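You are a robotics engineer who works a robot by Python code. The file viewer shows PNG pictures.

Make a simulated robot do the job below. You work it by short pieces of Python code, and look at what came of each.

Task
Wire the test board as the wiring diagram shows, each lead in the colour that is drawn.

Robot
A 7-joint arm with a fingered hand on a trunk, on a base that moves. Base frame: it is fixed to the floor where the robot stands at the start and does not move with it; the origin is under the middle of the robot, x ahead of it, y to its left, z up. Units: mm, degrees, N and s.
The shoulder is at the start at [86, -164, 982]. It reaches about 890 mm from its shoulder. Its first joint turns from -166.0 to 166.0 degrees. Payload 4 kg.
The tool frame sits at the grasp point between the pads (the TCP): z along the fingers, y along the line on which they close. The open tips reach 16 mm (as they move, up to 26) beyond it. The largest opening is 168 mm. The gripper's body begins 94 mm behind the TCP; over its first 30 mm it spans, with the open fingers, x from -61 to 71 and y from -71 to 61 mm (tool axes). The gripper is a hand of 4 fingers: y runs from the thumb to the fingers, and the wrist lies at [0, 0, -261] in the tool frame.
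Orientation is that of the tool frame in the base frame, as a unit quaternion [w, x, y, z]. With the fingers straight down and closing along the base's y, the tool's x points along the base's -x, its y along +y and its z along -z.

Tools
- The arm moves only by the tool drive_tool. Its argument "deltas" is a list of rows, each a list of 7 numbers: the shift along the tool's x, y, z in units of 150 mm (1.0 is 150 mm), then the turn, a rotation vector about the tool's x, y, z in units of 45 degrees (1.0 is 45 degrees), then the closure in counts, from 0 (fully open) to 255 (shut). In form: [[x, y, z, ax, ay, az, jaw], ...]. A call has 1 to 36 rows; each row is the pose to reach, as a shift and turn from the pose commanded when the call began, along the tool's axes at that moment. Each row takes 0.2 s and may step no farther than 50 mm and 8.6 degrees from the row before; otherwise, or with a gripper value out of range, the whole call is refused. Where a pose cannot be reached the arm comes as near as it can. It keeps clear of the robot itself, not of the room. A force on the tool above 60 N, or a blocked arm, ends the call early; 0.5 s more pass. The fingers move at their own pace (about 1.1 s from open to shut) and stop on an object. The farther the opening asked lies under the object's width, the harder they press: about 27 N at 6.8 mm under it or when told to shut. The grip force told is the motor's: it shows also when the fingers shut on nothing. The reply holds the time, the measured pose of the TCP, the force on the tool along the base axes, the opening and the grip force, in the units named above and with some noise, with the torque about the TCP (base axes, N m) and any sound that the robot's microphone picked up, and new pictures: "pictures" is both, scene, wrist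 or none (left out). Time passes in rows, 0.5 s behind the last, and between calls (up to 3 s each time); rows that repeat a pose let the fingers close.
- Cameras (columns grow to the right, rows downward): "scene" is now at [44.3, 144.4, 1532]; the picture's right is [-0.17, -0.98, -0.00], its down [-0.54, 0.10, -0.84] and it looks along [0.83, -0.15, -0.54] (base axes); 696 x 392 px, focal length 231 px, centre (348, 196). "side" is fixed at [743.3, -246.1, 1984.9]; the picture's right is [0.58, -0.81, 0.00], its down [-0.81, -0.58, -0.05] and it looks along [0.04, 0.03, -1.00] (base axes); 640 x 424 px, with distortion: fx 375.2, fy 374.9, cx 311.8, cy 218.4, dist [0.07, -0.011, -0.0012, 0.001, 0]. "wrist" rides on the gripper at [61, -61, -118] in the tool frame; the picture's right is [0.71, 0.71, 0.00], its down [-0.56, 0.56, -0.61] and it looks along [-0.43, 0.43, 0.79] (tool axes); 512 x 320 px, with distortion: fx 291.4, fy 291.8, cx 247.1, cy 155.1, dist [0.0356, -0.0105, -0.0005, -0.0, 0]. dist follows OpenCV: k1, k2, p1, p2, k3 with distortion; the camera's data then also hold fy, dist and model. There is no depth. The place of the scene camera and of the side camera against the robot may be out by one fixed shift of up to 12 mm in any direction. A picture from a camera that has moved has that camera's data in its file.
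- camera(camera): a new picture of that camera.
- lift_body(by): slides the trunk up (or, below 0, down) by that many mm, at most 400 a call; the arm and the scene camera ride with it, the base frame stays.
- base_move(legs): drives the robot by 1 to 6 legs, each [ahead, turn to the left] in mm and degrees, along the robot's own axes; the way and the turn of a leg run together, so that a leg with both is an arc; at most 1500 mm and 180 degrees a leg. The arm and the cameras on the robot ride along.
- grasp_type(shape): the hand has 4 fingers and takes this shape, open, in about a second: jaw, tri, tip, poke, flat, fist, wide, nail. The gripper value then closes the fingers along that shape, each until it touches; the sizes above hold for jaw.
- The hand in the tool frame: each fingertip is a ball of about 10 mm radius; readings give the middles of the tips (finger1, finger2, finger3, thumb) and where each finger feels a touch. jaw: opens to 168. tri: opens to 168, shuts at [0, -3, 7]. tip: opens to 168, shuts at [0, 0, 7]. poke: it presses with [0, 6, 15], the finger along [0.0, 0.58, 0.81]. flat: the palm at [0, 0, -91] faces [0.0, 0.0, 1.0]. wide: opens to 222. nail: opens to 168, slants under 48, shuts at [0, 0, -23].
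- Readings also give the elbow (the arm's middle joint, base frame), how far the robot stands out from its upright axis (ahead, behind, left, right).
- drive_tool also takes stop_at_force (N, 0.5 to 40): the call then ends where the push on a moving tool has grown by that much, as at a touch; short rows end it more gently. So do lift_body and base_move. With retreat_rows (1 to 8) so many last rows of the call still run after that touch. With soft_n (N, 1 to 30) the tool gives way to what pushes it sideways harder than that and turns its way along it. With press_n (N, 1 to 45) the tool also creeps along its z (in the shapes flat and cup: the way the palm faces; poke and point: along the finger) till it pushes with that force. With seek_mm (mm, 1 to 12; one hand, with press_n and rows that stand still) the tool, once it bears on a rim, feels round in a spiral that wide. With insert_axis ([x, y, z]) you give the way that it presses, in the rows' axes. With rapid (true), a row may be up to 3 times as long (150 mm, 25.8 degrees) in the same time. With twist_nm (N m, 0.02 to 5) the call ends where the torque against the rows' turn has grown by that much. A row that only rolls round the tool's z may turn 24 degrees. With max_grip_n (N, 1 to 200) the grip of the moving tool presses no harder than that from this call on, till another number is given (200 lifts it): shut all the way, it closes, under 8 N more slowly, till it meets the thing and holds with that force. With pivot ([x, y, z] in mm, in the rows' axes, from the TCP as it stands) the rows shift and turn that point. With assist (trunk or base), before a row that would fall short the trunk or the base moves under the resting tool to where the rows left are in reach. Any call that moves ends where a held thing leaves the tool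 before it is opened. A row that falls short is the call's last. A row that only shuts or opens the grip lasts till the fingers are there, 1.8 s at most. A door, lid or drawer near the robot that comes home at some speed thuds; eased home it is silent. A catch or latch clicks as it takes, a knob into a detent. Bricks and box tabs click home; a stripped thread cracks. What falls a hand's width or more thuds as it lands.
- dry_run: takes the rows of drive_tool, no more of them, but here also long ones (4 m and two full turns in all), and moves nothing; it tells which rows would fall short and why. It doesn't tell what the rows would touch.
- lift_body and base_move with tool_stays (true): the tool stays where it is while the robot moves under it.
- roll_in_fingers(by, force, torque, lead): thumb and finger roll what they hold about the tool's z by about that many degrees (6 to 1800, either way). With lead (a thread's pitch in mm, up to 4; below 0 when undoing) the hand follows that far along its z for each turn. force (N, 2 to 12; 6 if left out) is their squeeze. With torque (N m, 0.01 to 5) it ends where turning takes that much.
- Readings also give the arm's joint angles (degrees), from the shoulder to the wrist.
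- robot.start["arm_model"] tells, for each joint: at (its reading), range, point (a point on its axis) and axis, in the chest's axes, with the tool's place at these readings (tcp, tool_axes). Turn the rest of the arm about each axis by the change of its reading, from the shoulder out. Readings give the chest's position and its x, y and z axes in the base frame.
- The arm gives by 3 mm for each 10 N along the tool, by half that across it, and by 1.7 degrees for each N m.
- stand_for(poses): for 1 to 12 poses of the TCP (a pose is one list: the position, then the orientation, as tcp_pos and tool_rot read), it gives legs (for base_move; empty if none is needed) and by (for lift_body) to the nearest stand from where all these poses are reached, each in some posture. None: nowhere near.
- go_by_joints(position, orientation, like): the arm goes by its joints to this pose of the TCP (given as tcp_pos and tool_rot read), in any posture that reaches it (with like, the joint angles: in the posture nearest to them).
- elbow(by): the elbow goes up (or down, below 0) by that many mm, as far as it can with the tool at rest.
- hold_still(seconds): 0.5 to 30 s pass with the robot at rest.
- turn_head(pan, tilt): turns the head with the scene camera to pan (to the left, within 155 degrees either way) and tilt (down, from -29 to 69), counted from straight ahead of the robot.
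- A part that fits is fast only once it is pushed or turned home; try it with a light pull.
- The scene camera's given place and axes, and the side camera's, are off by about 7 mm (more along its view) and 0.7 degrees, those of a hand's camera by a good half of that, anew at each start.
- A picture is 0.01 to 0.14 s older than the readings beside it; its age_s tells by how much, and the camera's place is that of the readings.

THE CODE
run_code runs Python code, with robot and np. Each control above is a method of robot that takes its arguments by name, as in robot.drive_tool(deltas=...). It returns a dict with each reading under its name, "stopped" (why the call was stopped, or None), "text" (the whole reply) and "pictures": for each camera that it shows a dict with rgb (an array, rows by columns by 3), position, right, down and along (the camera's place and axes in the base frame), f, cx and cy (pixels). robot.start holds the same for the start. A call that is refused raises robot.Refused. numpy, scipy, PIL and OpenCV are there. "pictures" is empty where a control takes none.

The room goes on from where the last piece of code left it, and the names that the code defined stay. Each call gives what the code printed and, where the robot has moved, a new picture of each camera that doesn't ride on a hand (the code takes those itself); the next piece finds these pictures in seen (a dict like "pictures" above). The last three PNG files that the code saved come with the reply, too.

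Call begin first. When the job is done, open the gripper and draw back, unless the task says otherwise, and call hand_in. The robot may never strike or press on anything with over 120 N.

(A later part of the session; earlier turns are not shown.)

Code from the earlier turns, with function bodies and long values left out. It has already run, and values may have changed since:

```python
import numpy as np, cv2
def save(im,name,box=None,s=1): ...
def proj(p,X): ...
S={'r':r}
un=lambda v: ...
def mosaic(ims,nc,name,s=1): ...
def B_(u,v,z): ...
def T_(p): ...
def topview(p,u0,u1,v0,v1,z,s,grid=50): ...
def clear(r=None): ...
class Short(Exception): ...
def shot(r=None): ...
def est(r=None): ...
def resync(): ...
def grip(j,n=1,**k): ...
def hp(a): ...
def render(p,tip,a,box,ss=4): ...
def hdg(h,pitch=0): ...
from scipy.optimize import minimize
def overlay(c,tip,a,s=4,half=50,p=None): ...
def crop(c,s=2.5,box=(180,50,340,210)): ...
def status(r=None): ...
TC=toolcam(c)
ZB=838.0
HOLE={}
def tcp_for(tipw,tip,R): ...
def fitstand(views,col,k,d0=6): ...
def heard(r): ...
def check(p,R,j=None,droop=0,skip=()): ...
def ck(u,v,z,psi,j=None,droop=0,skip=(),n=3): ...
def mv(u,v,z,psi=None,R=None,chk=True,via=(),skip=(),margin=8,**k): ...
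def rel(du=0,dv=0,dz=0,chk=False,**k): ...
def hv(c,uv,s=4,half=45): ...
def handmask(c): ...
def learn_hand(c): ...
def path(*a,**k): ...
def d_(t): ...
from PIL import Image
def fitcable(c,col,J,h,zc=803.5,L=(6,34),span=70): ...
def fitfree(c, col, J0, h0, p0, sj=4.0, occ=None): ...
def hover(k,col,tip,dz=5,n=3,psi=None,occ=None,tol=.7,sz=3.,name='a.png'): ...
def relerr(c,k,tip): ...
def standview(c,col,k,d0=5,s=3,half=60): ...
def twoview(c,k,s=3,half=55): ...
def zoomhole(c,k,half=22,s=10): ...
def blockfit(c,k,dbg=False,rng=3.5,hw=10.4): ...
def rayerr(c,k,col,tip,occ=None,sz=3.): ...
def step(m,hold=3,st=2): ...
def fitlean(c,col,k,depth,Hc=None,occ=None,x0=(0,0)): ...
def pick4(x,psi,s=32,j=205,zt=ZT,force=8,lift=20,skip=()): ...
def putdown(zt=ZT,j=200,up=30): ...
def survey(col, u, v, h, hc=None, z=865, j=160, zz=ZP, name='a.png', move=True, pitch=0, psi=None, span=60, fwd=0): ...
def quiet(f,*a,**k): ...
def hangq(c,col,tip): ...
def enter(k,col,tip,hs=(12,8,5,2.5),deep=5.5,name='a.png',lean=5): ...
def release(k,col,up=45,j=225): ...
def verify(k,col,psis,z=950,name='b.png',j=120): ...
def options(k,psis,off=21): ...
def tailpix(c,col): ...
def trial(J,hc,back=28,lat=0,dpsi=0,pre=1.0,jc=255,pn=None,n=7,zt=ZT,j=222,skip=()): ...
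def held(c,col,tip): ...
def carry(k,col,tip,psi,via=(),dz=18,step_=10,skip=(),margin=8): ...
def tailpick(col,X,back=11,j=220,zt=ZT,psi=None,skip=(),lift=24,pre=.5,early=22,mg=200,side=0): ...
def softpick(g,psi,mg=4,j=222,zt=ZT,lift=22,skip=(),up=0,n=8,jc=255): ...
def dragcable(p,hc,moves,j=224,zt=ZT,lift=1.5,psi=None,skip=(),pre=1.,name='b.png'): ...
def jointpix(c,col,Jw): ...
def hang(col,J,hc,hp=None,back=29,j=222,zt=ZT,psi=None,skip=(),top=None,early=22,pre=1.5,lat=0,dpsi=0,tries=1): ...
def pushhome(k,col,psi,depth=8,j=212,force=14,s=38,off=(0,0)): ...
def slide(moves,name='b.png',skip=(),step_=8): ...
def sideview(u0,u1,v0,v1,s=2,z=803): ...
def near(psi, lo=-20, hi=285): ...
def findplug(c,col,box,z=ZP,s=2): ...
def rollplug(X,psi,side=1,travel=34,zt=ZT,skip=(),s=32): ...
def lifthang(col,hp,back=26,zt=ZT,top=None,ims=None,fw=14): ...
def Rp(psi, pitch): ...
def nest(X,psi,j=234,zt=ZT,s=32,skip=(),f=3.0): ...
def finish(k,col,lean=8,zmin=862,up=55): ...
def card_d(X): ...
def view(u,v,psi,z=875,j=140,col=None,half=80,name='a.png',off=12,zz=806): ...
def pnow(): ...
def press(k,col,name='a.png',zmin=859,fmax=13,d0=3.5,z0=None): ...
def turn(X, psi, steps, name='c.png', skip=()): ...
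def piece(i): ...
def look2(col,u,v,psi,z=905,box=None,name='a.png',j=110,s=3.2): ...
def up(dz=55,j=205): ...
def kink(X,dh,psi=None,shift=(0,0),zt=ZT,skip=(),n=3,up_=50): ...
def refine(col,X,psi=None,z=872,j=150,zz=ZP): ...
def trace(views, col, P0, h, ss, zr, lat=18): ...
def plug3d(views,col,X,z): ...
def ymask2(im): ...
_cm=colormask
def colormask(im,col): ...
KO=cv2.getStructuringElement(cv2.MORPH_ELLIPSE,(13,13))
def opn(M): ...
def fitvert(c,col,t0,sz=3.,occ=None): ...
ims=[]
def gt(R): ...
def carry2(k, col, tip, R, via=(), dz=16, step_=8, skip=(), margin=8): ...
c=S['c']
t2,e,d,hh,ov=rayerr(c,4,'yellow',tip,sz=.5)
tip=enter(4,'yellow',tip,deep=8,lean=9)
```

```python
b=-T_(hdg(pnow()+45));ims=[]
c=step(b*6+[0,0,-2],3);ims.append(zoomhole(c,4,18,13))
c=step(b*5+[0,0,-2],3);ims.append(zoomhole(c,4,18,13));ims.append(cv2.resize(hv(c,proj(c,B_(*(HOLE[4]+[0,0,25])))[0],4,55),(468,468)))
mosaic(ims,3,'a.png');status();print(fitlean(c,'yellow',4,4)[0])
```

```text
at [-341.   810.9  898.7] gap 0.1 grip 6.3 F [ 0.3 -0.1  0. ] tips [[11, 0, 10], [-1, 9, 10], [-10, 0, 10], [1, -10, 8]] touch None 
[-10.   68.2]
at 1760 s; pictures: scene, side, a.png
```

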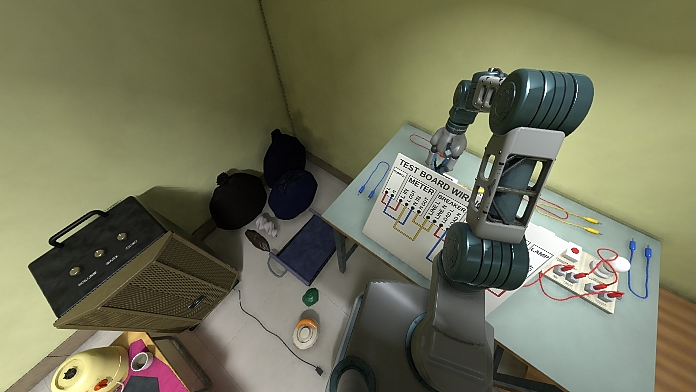

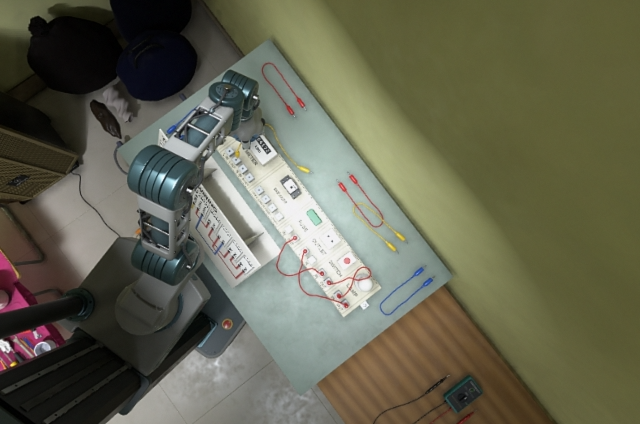

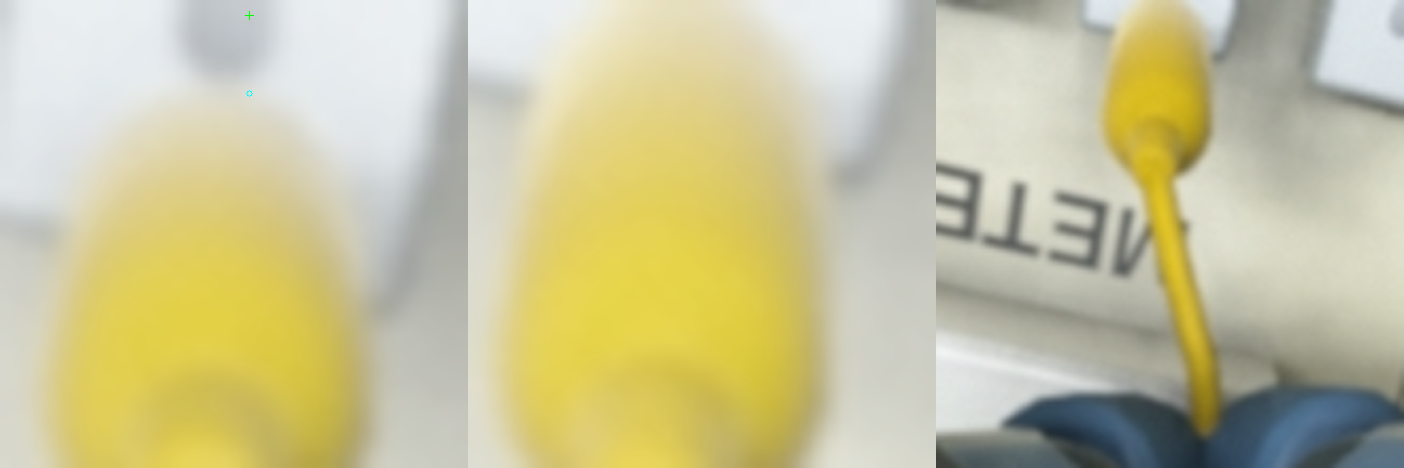

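```python
sd=T_(hdg(pnow()+45-90));VS=[]
c=step(-b*19+[0,0,3],3);VS.append(c)
c=step(sd*17,3);VS.append(c)
c=step(-sd*34,3);VS.append(c)
c=step(sd*17,3);VS.append(c)
h=HOLE[4];ims=[]
for c in VS:
    im=topview(c,h[0]-28,h[0]+28,h[1]-18,h[1]+38,ZB,7,0);cv2.drawMarker(im,(28*7,38*7),(255,0,0),cv2.MARKER_CROSS,12,1);ims.append(im)
mosaic(ims,4,'a.png');status()
```

```text
at [-336.   791.8  901.6] gap 0.1 grip 5.7 F [-0.2  0.5 -0.2] tips [[11, 0, 10], [-1, 9, 10], [-10, 0, 10], [1, -10, 8]] touch None
at 1772 s; pictures: scene, side, a.png
```

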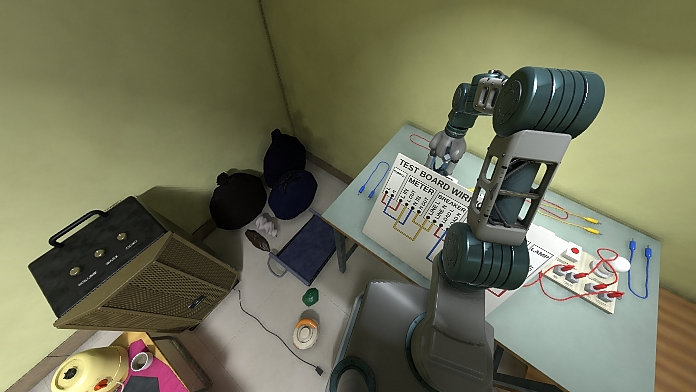

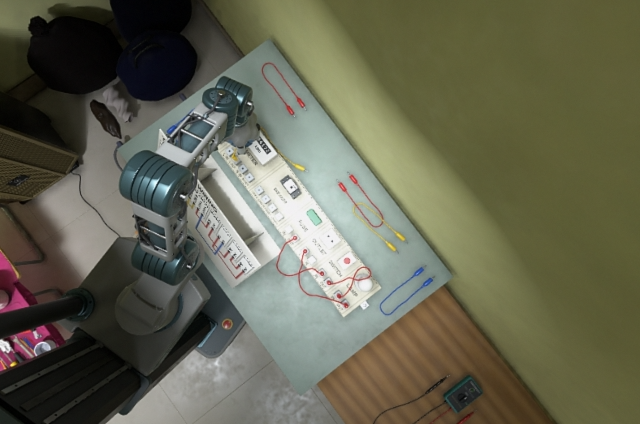

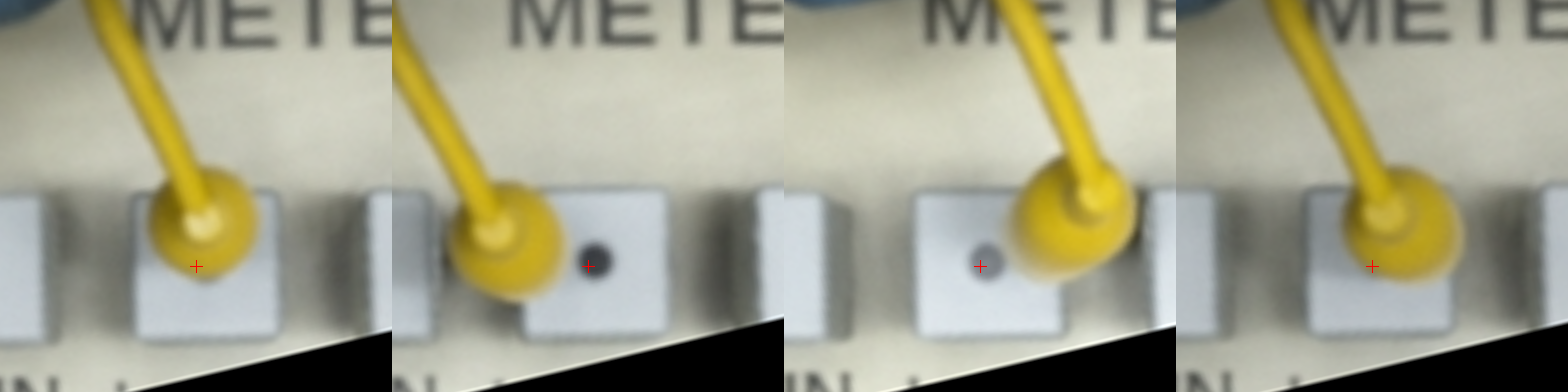

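```python
ims=[]
for i in range(6):
    sg=1 if i%2 else -1
    c=step(sd*7*sg*(1 if i else .6)+[0,0,0],2,1.5);t,g=quiet(fitvert,c,'yellow',np.array([20.,-28,74]),.3)
    print('z',est()[2].round(1),'moved',sg,'tip',t,'lateral',round((t[0]+t[1])*.707,1))
    c=step([0,0,2.5],1)
c=step([0,0,0],4);t,g=quiet(fitvert,c,'yellow',np.array([20.,-28,74]),.3);print(est(),t,round((t[0]+t[1])*.707,1))
```

```text
z 902.8 moved -1 tip [ 21.1 -30.3  74. ] lateral -6.5
z 905.2 moved 1 tip [ 21.2 -29.6  74. ] lateral -6.0
z 906.9 moved -1 tip [ 21.8 -29.4  74. ] lateral -5.4
z 909.8 moved 1 tip [ 21.2 -29.6  74. ] lateral -5.9
z 912.2 moved -1 tip [ 22.  -29.3  74. ] lateral -5.1
z 915.9 moved 1 tip [ 21.1 -29.6  74. ] lateral -6.1
[-339.1  790.7  916.9] [ 21.6 -29.4  74. ] -5.5
at 1786 s; pictures: scene, side
```

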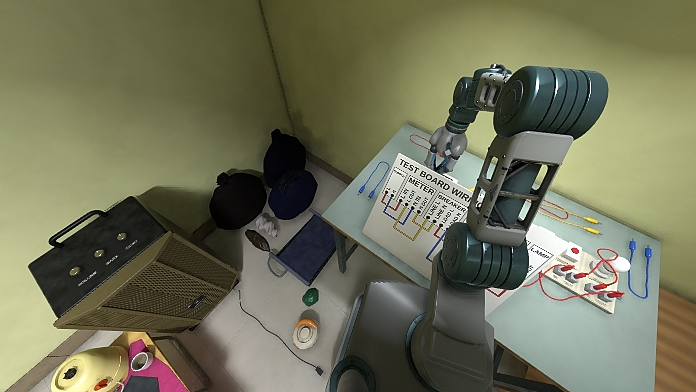

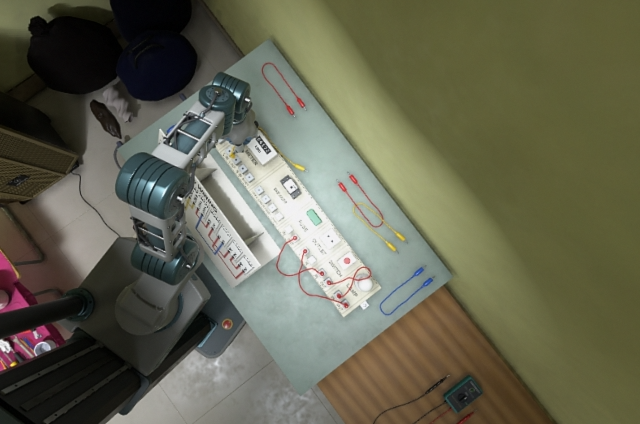

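```python
tip=np.array([21.8,-29.7,72.5])
tip=enter(4,'yellow',tip,hs=(9,6,4,2.5),deep=8,lean=12)
```

```text
tip [ 21.9 -29.7  72.5] height 13.8 ray err [ 2.5 -1.1] block [1.4 0.8] 0.15
  tip [ 21.8 -29.8  72.5] height 9.1 ray err [-0.6 -0.6] block [1.6 0.4] 0.24
  tip [ 21.6 -29.9  72.5] height 5.5 ray err [-0.   0.4] block [1.  0.6] 0.24
  tip [ 21.7 -29.9  72.5] height 4.5 ray err [ 0.3 -0.2] block [1.2 0.2] 0.24
  tip [ 21.7 -29.9  72.5] height 2.4 ray err [0.4 0.2] block [ 1.  -0.2] 0.24
  tip [ 20.9 -30.3  72.4] height -7.4 ray err [-0.6 -0.4] block [1.4 0.6] 0.27
at [-338.1  803.   895.9] F [ 0.1 -0.2  0.4]
at 1795 s; pictures: scene, side, a.png
```

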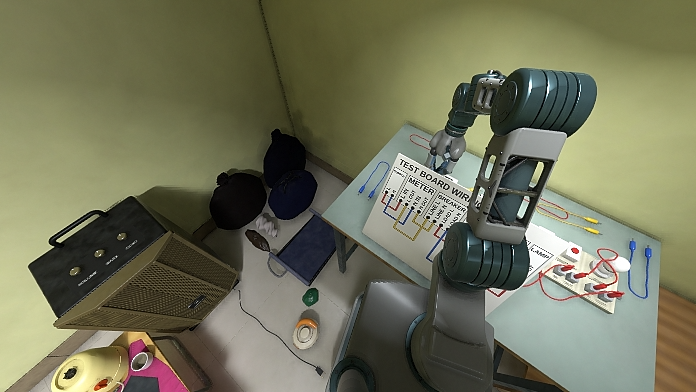

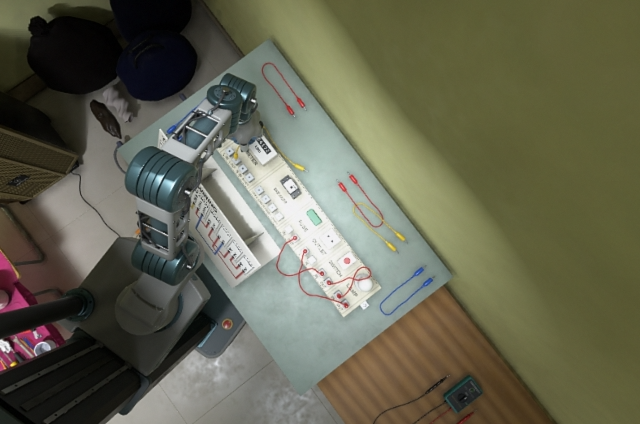

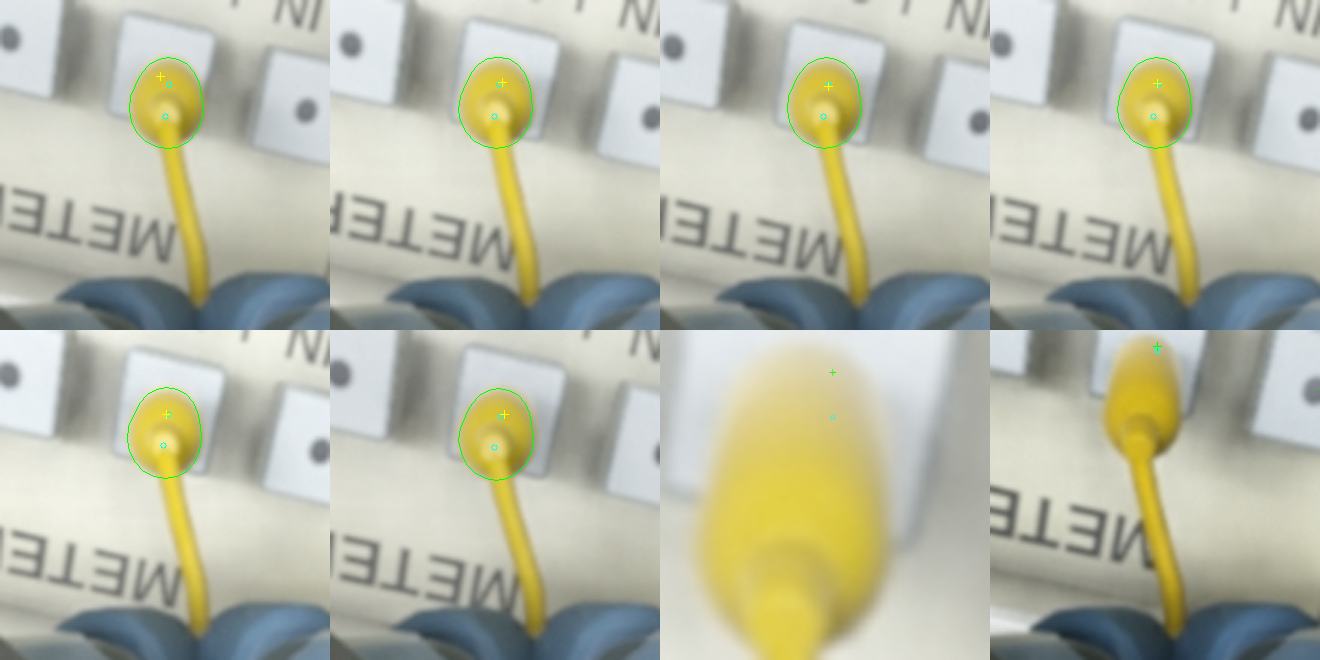

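```python
def press(k,col,name='a.png',zmin=859,fmax=13,d0=3.5,z0=None,rmax=36,zg=874,skip=()):
    c=shot();ims=[];ln,ov=fitlean(c,col,k,d0);ims.append(ov);zt=z0;snap=False;F=np.zeros(3);frozen=False;log=['start ln%.0f,%.0f'%tuple(ln)]
    for i in range(26):
        if np.hypot(*ln)>22: log.append('GUARD: lean');break
        lim=5 if F[2]<2 else 3
        m=np.zeros(2) if frozen else np.clip(-ln*(.9 if F[2]<2 else .6),-lim,lim)
        dz=-3 if F[2]<1.5 else -2
        if np.hypot(*ln)>4.5 and F[2]>2.5 and not frozen: dz=-.3
        c=step([*m,dz],3);r=S['r'];F=T_(r['mean force']);z=est()[2];hd=heard(r);snap=snap or any('snap' in x for x in hd)
        if zt is None and F[2]>2: zt=z
        dep=d0 if zt is None else min(16,d0+.8*max(0,zt-z))
        ln,ov=fitlean(c,col,k,dep,x0=ln);ims.append(ov)
        log.append('z%.0f F%.1f ln%.0f,%.0f%s'%(z,F[2],ln[0],ln[1],' SNAP' if hd else ''))
        if zt is not None and zt-z>4 and np.hypot(*ln)<3: frozen=True
        if F[2]>fmax or z<zmin or np.hypot(*F[:2])>6 or (snap and F[2]>11): break
        if np.hypot(*(est()[:2]-HOLE[k][:2]))>rmax or (z<zg and F[2]<1.2): log.append('GUARD: cable slipped?');break
    print(' | '.join(log));print('at',est(),'F',F,'snap',snap)
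    idx=np.unique(np.linspace(0,len(ims)-1,10).round().astype(int));mosaic([ims[i] for i in idx],5,name)
    return snap
c=step(-b*11,3);print(fitlean(c,'yellow',4,3.5)[0])
snap=press(4,'yellow',zmin=864,fmax=4,rmax=52,zg=0)
```

```text
[1.7 2.8]
start ln2,3 | z892 F-0.3 ln-0,0 | z890 F0.5 ln0,1 | z887 F-0.1 ln2,1 | z885 F-0.3 ln1,2 | z881 F-0.1 ln0,2 | z877 F0.2 ln-3,1 | z875 F0.2 ln-1,4 | z872 F0.4 ln-4,4 | z868 F0.4 ln-5,2 | z866 F0.5 ln5,3 | z863 F1.6 ln-7,3
at [-333.8  769.1  863.1] F [-0.1  0.   1.6] snap False
at 1814 s; pictures: scene, side, a.png
```

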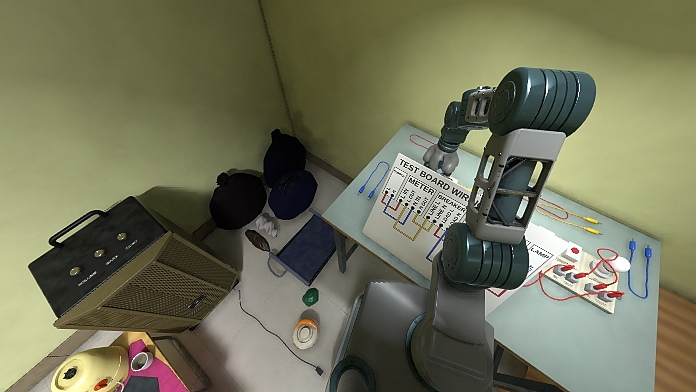

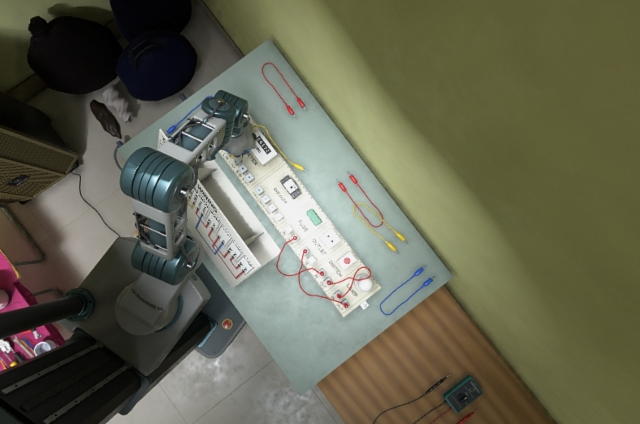

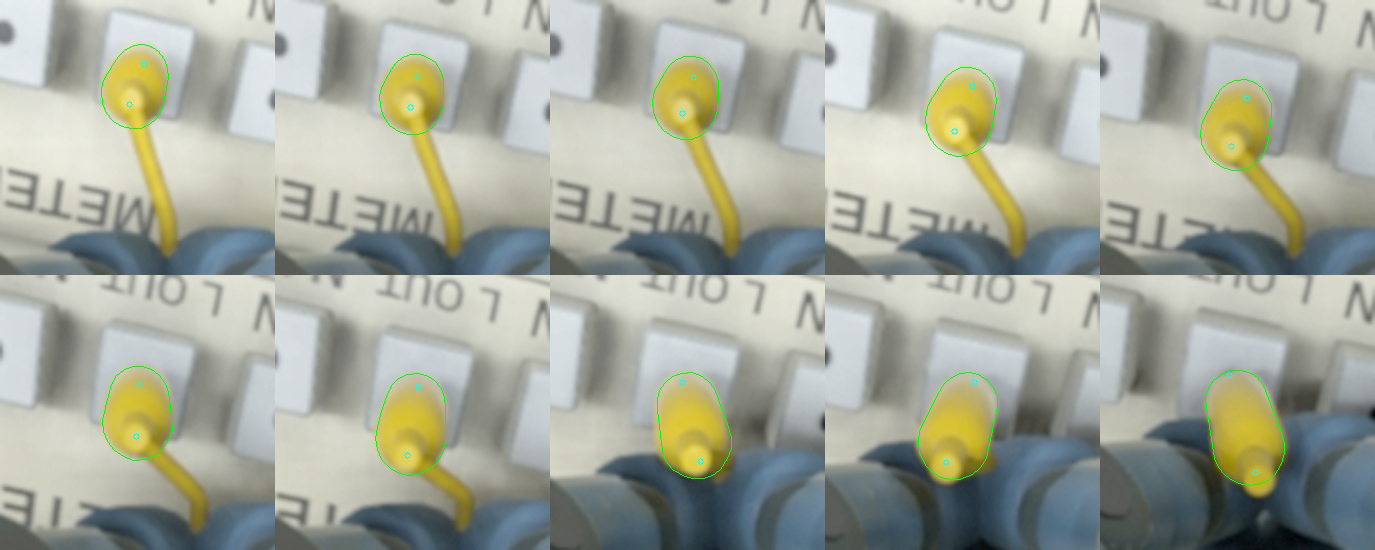

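```python
print(check(S['cp']+B_(0,0,-6),S['cR'],255,0,())[:4]);ims=[]
for m in ([2,-1,0],[.5,0,-2],[0,0,-2],[0,0,-1.5]):
    c=step(m,3);r=S['r'];F=T_(r['mean force']);ln,ov=fitlean(c,'yellow',4,5);ims.append(ov);print(est(),F,ln,heard(r),r.get('touch'))
    if np.hypot(*ln)>10 or F[2]>8:break
mosaic(ims,4,'a.png',1.3)
```

```text
[(0.8, 'f3', 'meter'), (4.7, 'f1tip', 'blocks'), (21.7, 'f2tip', 'board'), (31.9, 'f2', 'supply')]
[-331.2  768.2  862.7] [-0.1  0.1  1.7] [-5.7  2.5] [] None
[-332.2  768.4  861.7] [-0.3  0.2  2.9] [-7.4  3.9] [] None
[-332.   769.1  859.4] [-0.5  0.5  4.2] [-9.2  6.2] [] None
at 1817 s; pictures: scene, side, a.png
```

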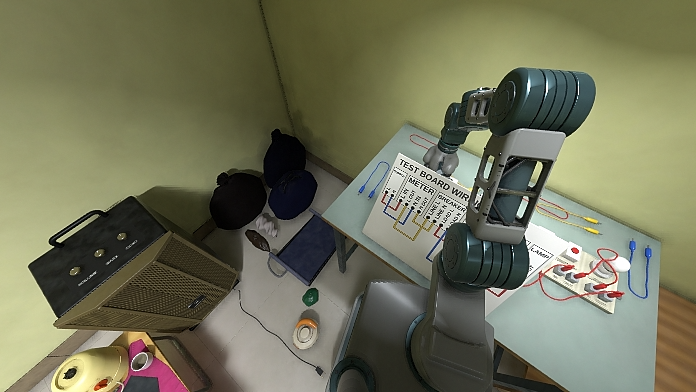

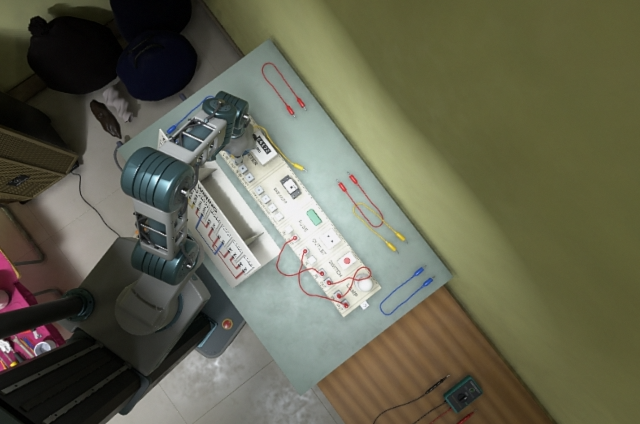

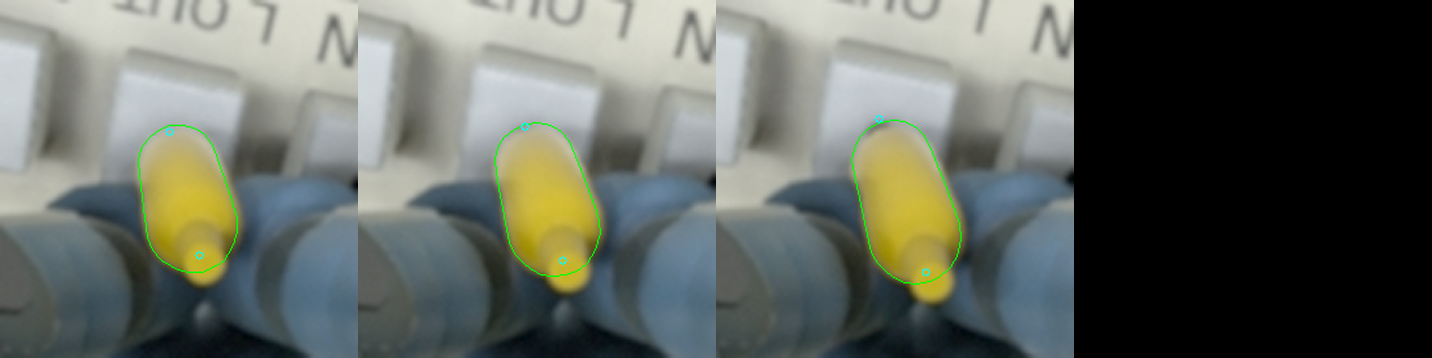

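```python
ims=[]
for m in ([0,0,3],[3,-4,0],[2,-3,0],[0,0,-2],[0,0,-2]):
    c=step(m,3);r=S['r'];F=T_(r['mean force']);ln,ov=fitlean(c,'yellow',4,4);ims.append(ov);print(est(),F,ln,heard(r),r.get('touch'))
    if np.hypot(*ln)>13 or F[2]>8:break
mosaic(ims,5,'a.png',1.1)
```

```text
[-331.3  768.8  863. ] [-0.3 -0.3  1.3] [-4.7  4.1] [] None
[-329.   765.3  862.5] [-0.6  0.6  1.8] [-0.9 -4.4] [] None
[-327.5  763.8  863. ] [-0.6  2.6  3.8] [  2.1 -13.9] [] None
at 1821 s; pictures: scene, side, a.png
```

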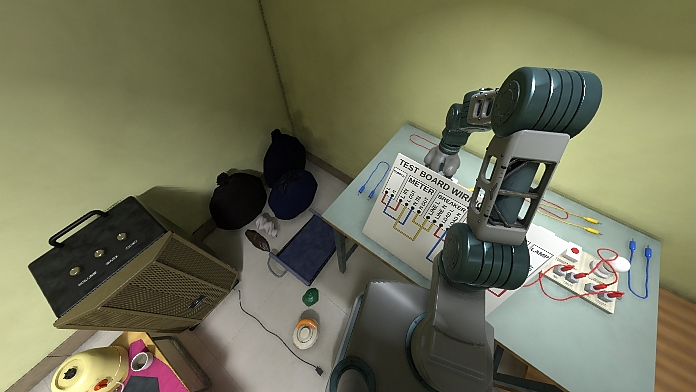

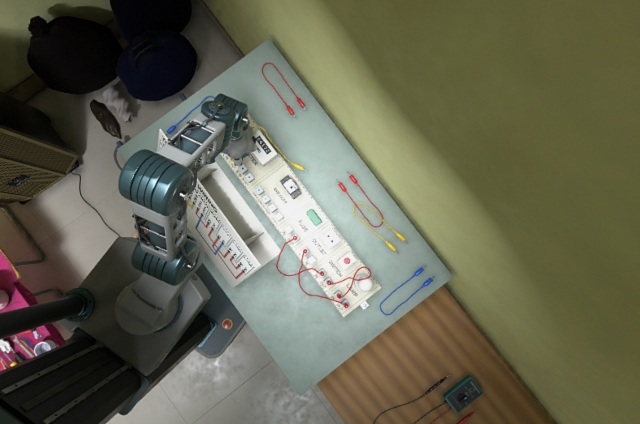

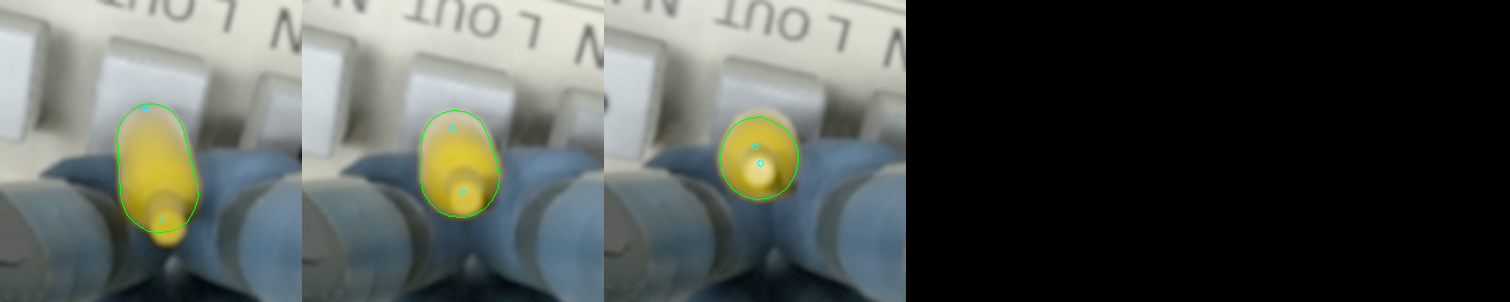

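```python
ims=[]
for m in ([-1.3,3.2,0],[0,0,-1.5],[0,0,-1.5],[0,0,-1.5],[0,0,-1.5]):
    c=step(m,3);r=S['r'];F=T_(r['mean force']);ln,ov=fitlean(c,'yellow',4,4);ims.append(ov);print(est(),F,ln,heard(r),r.get('touch'))
    if np.hypot(*ln)>9 or F[2]>9:break
mosaic(ims,5,'a.png',1.1)
```

```text
[-329.   764.6  862. ] [-0.7  0.5  2.4] [ 1.5 -4. ] [] None
[-328.1  765.6  860.9] [-0.5  0.7  3.3] [ 2.8 -3.4] [] None
[-327.8  765.7  860.1] [-0.9  0.9  4.5] [ 0.7 -3.4] [] None
[-328.   765.9  858.4] [-0.7  2.1  4.1] [ 1.6 -4.1] [] None
[-328.   765.3  856.7] [-1.2  1.6  4.3] [ 6.4 -4.7] [] None
at 1826 s; pictures: scene, side, a.png
```

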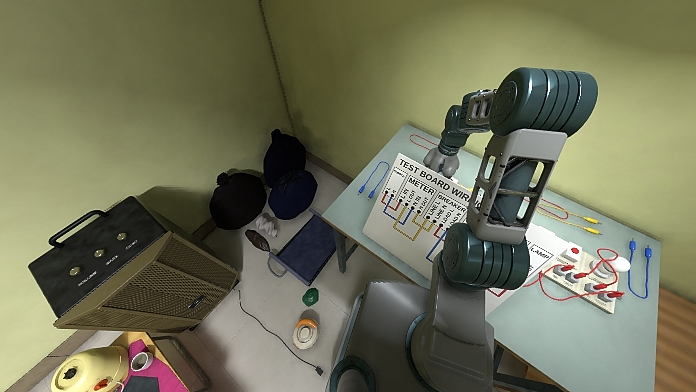

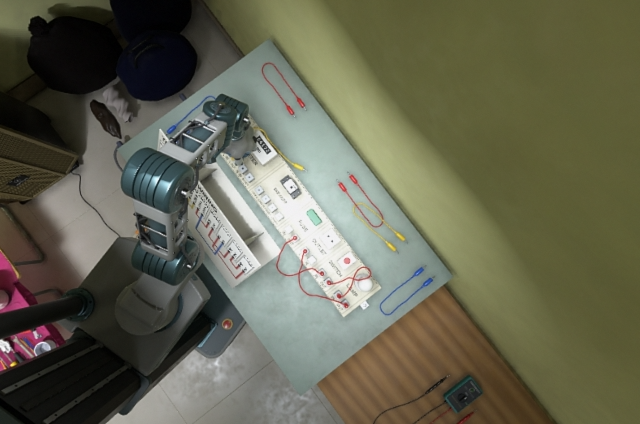

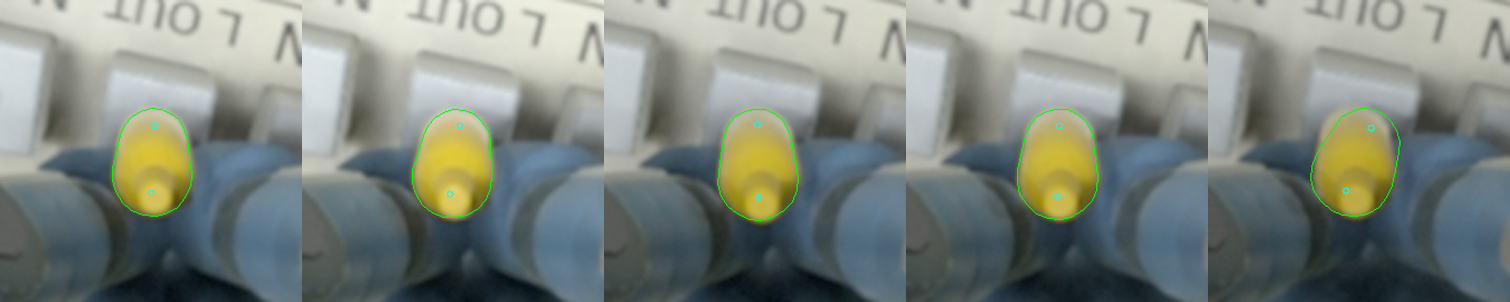

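```python
c=step([-.5,2,6],1);c=step([-2,7,10],1);c=step([-1,5,10],2);ims=[crop(c,2,(130,0,370,200))]
r=grip(215,3,max_grip_n=200,pictures='wrist');ims.append(crop(shot(r),2,(130,0,370,200)))
r=rel(dz=45,step=5,hold=1,stop_at_force=3,pictures='wrist');resync();ims.append(crop(shot(r),2,(130,0,370,200)));mosaic(ims,3,'c.png')
def stand(k,col,psis=(225,160),z=945,d0=8,j=170):
    vs=[]
    for ps in psis:
        p=HOLE[k][:2]-T_(hdg(ps+45))[:2]*8
        r=mv(p[0],p[1],z,ps,j=j,hold=2,pictures='wrist',step=20,margin=4);vs.append(shot(r))
    x,t,a=fitstand(vs,col,k,d0);mosaic([overlay(c,t,a,4,50) for c in vs],len(vs),'b.png');S['vs']=vs
    return x
x=stand(4,'yellow',(235,165))
```

```text
Traceback (most recent call last):
  File "code243", line 11, in <module>
    x=stand(4,'yellow',(235,165))
  File "code243", line 8, in stand
    r=mv(p[0],p[1],z,ps,j=j,hold=2,pictures='wrist',step=20,margin=4);vs.append(shot(r))
  File "code67", line 69, in mv
    if w[0]<0: raise Short('would touch: '+str(w))
               ^^^^^^^^^^^^^^^^^^^^^^^^^^^^^^^^^^^
Short: would touch: (-15.5, 'cam', 'card', array([-322.8,  751.9,  945. ]))
at 1834 s; pictures: scene, side, c.png
```

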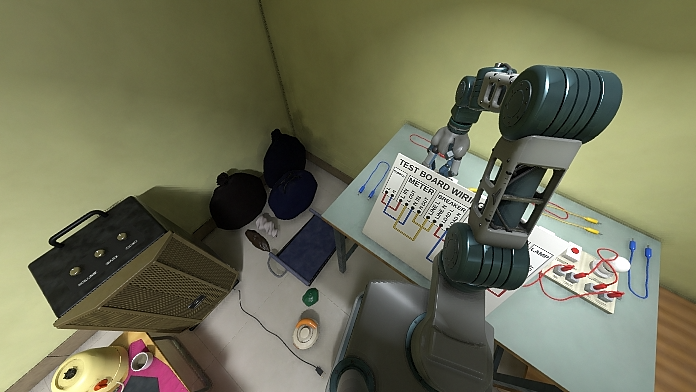

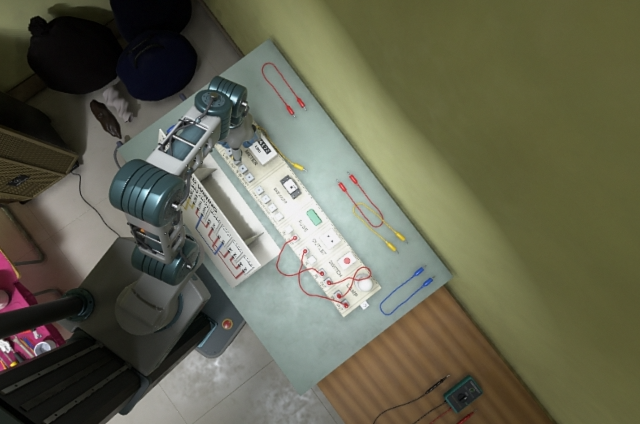

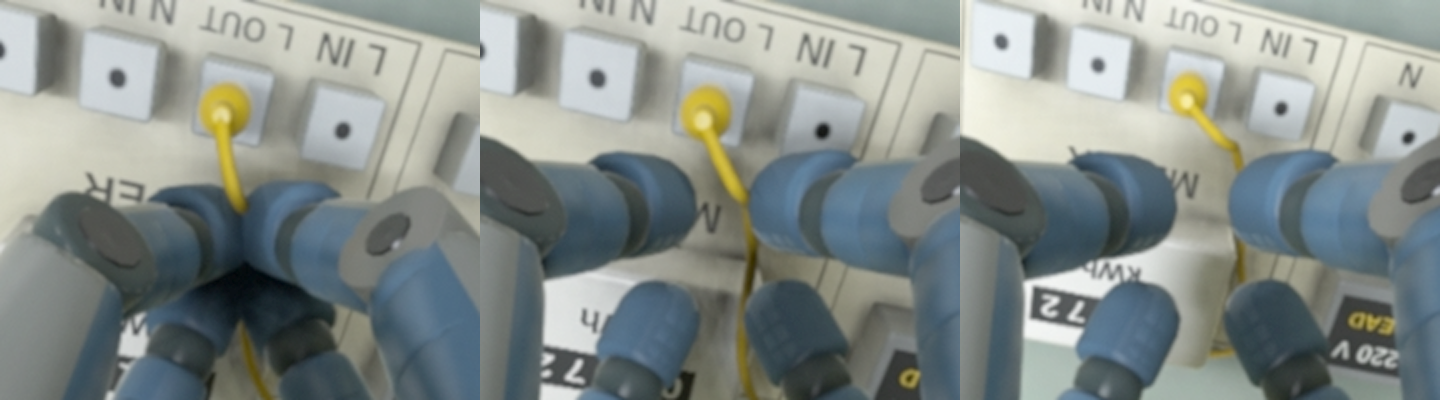

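```python
x=stand(4,'yellow',(315,270),z=950) if ck(HOLE[4][0],HOLE[4][1]+6,950,270,170,n=1)[0][0]>4 else stand(4,'yellow',(300,355),z=950)
print(ck(*HOLE[4][:2],875,315,212,n=4))
```

```text
socket 4 lean at top u,v; depth; shift [-2.7  4.3  9.   0.4 -0. ]
[(20.9, 'f1tip', 'blocks'), (28.6, 'thumbtip', 'meter'), (42.0, 'f2tip', 'board'), (45.9, 'f2', 'card')]
at 1839 s; pictures: scene, side, b.png
```

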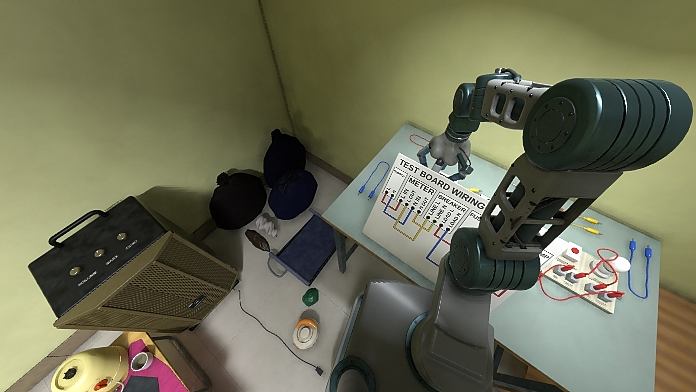

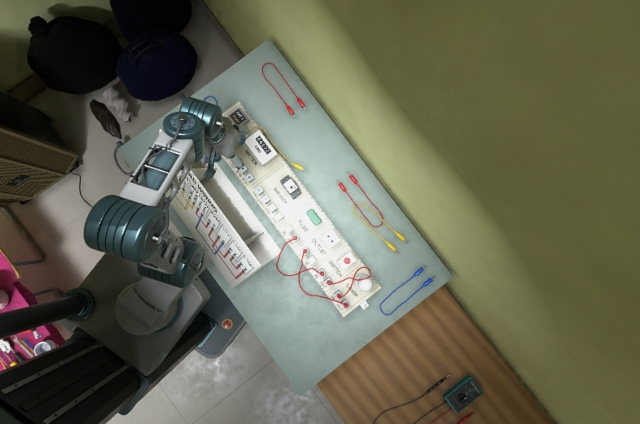

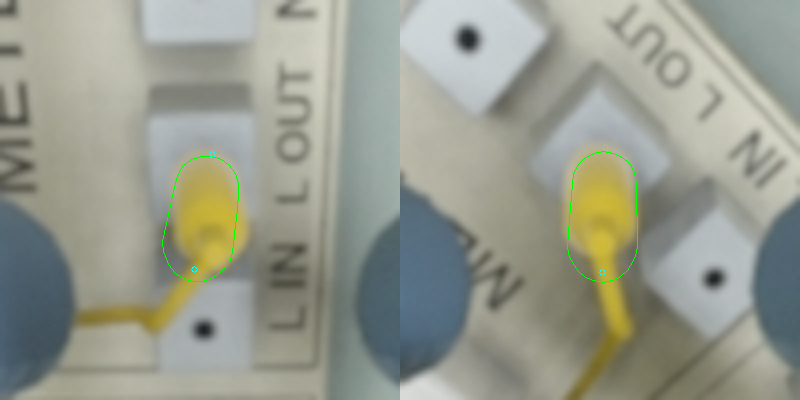

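```python
K11=cv2.getStructuringElement(cv2.MORPH_ELLIPSE,(11,11))
def op11(M): return cv2.morphologyEx(M.astype(np.float32),cv2.MORPH_OPEN,K11)
def pmask(c,col,box): return op11(cv2.morphologyEx(colormask(c['rgb'],col)[box[1]:box[3],box[0]:box[2]],cv2.MORPH_CLOSE,np.ones((3,3),np.uint8)))
def fitstand(views,col,k,d0=6):
    h=HOLE[k]
    def pose_(x):
        a=un(B_(-x[0],-x[1],-57));return B_(h[0]+x[3],h[1]+x[4],h[2])+a*x[2],a
    data=[]
    for c in views:
        uv=proj(c,B_(*(h+[0,0,22])))[0].astype(int);box=(max(0,uv[0]-32),max(0,uv[1]-36),min(512,uv[0]+32),min(320,uv[1]+36))
        data.append((c,box,pmask(c,col,box)))
    def f(x):
        t,a=pose_(x);return sum(((M-op11(render(c,t,a,box)))**2).sum() for c,box,M in data)/10+(x[3]**2+x[4]**2)*1
    rs=[]
    for d in (d0,15):
        x0=np.array([0,0,d,0,0.])
        rs.append(minimize(f,x0,method='Nelder-Mead',options=dict(initial_simplex=x0+np.vstack([np.zeros(5),np.diag([5,5,4,1,1])]),xatol=.1,fatol=.02)))
    r=min(rs,key=lambda r:r.fun)
    t,a=pose_(r.x);print('socket',k,'lean at top u,v; depth; shift',r.x,round(r.fun,1))
    return r.x,t,a
def fitlean(c,col,k,depth,Hc=None,occ=None,x0=(0,0)):
    if Hc is None: Hc=blockfit(c,k)[0]
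    def pose_(x):
        a=un(B_(-x[0],-x[1],-57));return B_(Hc[0],Hc[1],ZB)+a*depth,a
    uv=proj(c,B_(Hc[0],Hc[1],ZB+28))[0].astype(int);box=(max(0,uv[0]-45),max(0,uv[1]-45),min(512,uv[0]+45),min(320,uv[1]+55))
    M=pmask(c,col,box)
    def f(x):
        t,a=pose_(x);return ((M-op11(render(c,t,a,box)))**2).sum()/10
    best=min([minimize(f,s,method='Nelder-Mead',options=dict(initial_simplex=np.array(s)+np.array([[0,0],[4,0],[0,4.]]),xatol=.1,fatol=.02)) for s in (list(x0),[0,-8])],key=lambda r:r.fun)
    t,a=pose_(best.x);return best.x,overlay(c,t,a,2.5,55)
x,t,a=fitstand(S['vs'],'yellow',4,8);mosaic([overlay(c,t,a,5,45) for c in S['vs']],2,'b.png')
```

```text
socket 4 lean at top u,v; depth; shift [1.9 0.5 6.3 0.5 0.4] 22.0
at 1839 s; pictures: b.png
```

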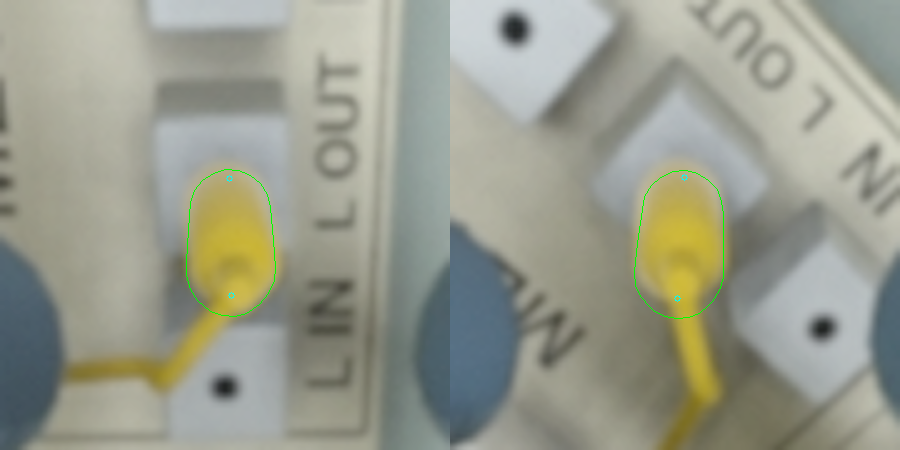

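```python
snap=pushhome(4,'yellow',285,8.5,off=(.8,.4),s=37,j=208)
x=stand(4,'yellow',(275,320),z=950,d0=14)
```

```text
at [-322.6  744.9  873.1] gap 8.2 grip 13.0 F [-0.   0.1  0.1] tips [[14, 0, 6], [0, 13, 7], [-12, 0, 6], [1, -13, 6]] touch [[7.1, -0.3, 6.0], [0.7, 5.9, 6.1], [-4.8, -0.6, 6.8], [-0.4, -5.9, 5.6]] 
z873 F2.1 | z872 F5.4 | z871 F7.4 | z870 F9.3 | z867 F8.0 SNAP | z866 F8.6 | z865 F12.4 | z864 F20.3
up at [-321.6  744.1  925.5] None
socket 4 lean at top u,v; depth; shift [-0.5  0.5 12.8  0.2 -0.1] 19.4
at 1863 s; pictures: scene, side, b.png
```

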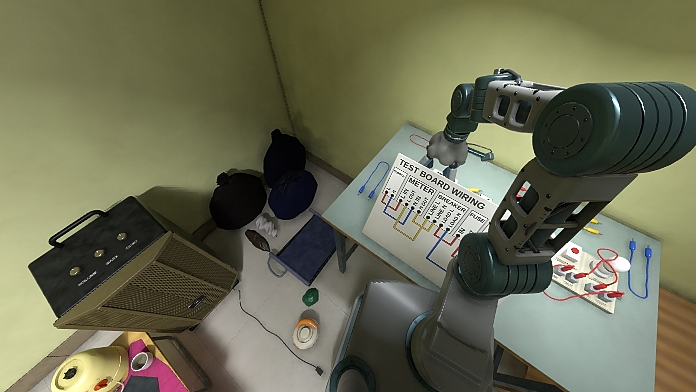

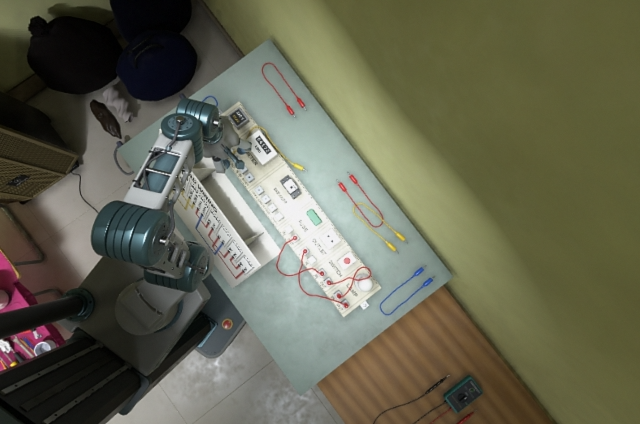

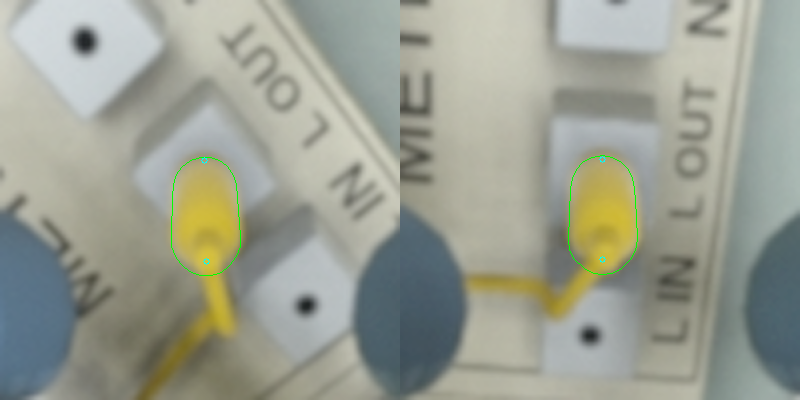

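```python
r=mv(-290,820,960,300,step=25)
L=look2('yellow',-235,890,300,z=925,box=(-400,-120,780,980))
save(S['c']['rgb'],'b.png',s=2)
```

```text
[[-366.2, 974.9, 173.6], [-197.1, 888.0, 34.7], [-335.2, 867.0, 174.4]]
at 1866 s; pictures: scene, side, a.png, b.png
```

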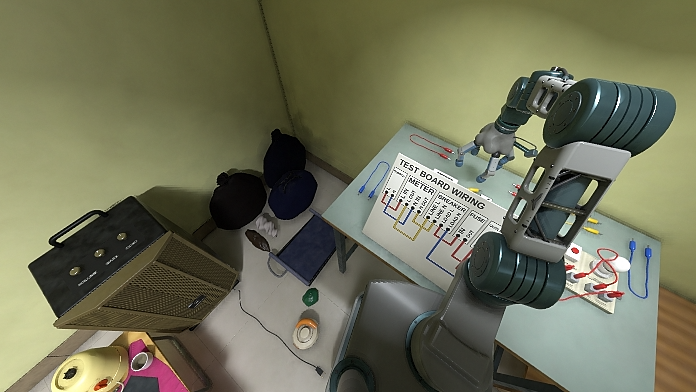

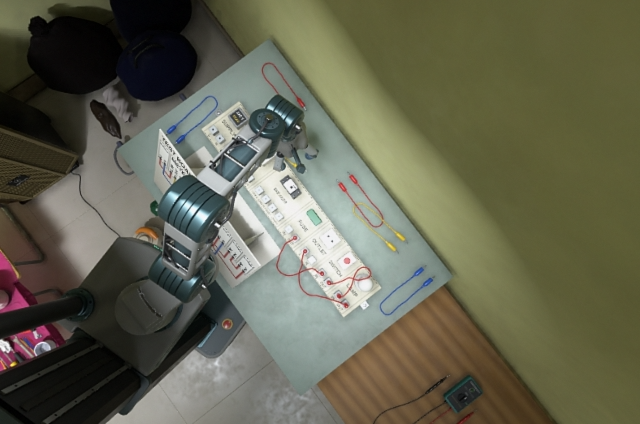

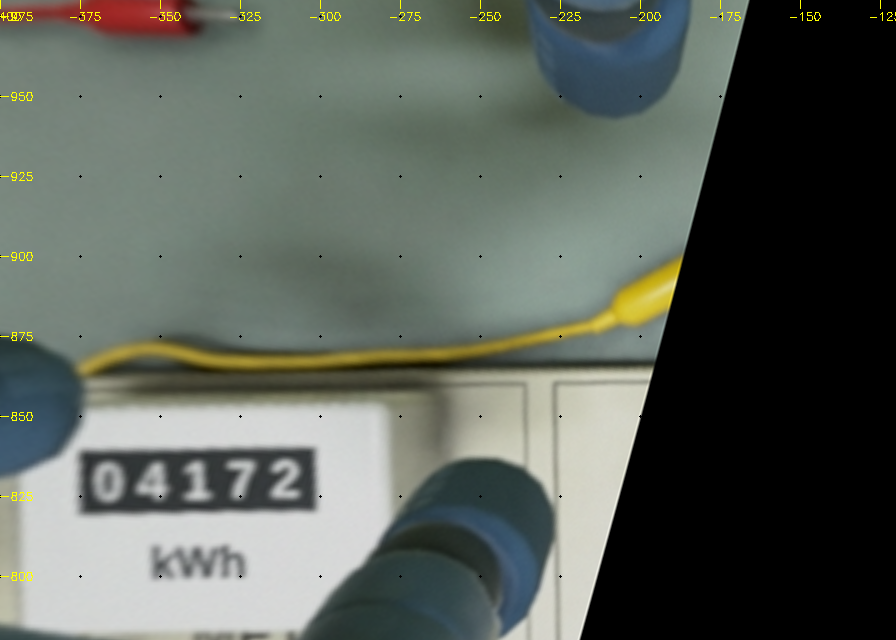

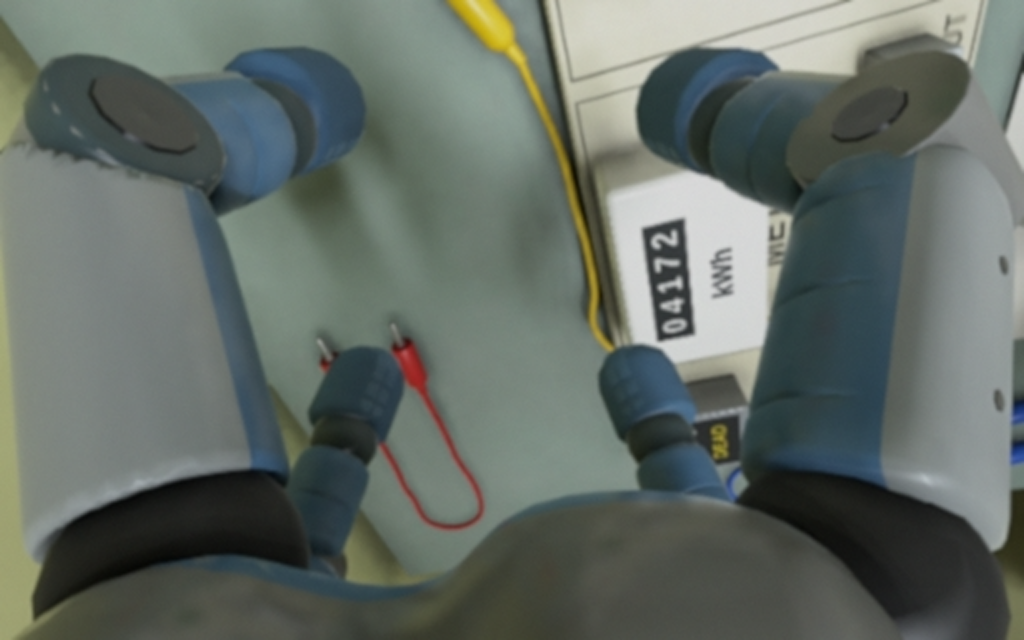

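```python
X=refine('yellow',[-192,891,30],345,z=880)
Image.fromarray(topview(S['c'],-260,-130,830,940,806,5,25)).save('a.png')
a=T_(hdg(X[2]))[:2]
for s in (24,28,32):
    g=X[:2]-(s-30)*a
    for ps in (X[2]+225,X[2]+315):
        print(s,round(ps),np.round(g),ck(g[0],g[1],818,ps,232,skip=[('tips','table')],n=3))
```

```text
plug [-192.8  890.    27.6] q 0.96 from z 898
24 253 [-187.  893.] [(-3.7, 'f1', 'breaker'), (0.8, 'f1', 'board'), (9.7, 'f3', 'table')]
24 343 [-187.  893.] [(-3.7, 'f2', 'breaker'), (0.8, 'f2', 'board'), (9.7, 'f3', 'table')]
28 253 [-191.  891.] [(-0.9, 'f1', 'board'), (-0.2, 'f1', 'breaker'), (9.7, 'f3', 'table')]
28 343 [-191.  891.] [(-0.9, 'f2', 'board'), (-0.2, 'f2', 'breaker'), (9.7, 'f3', 'table')]
32 253 [-195.  889.] [(-2.5, 'f1', 'board'), (3.3, 'f1', 'breaker'), (9.7, 'f3', 'table')]
32 343 [-195.  889.] [(-2.5, 'f2', 'board'), (3.3, 'f2', 'breaker'), (9.7, 'f3', 'table')]
at 1867 s; pictures: scene, side, a.png
```

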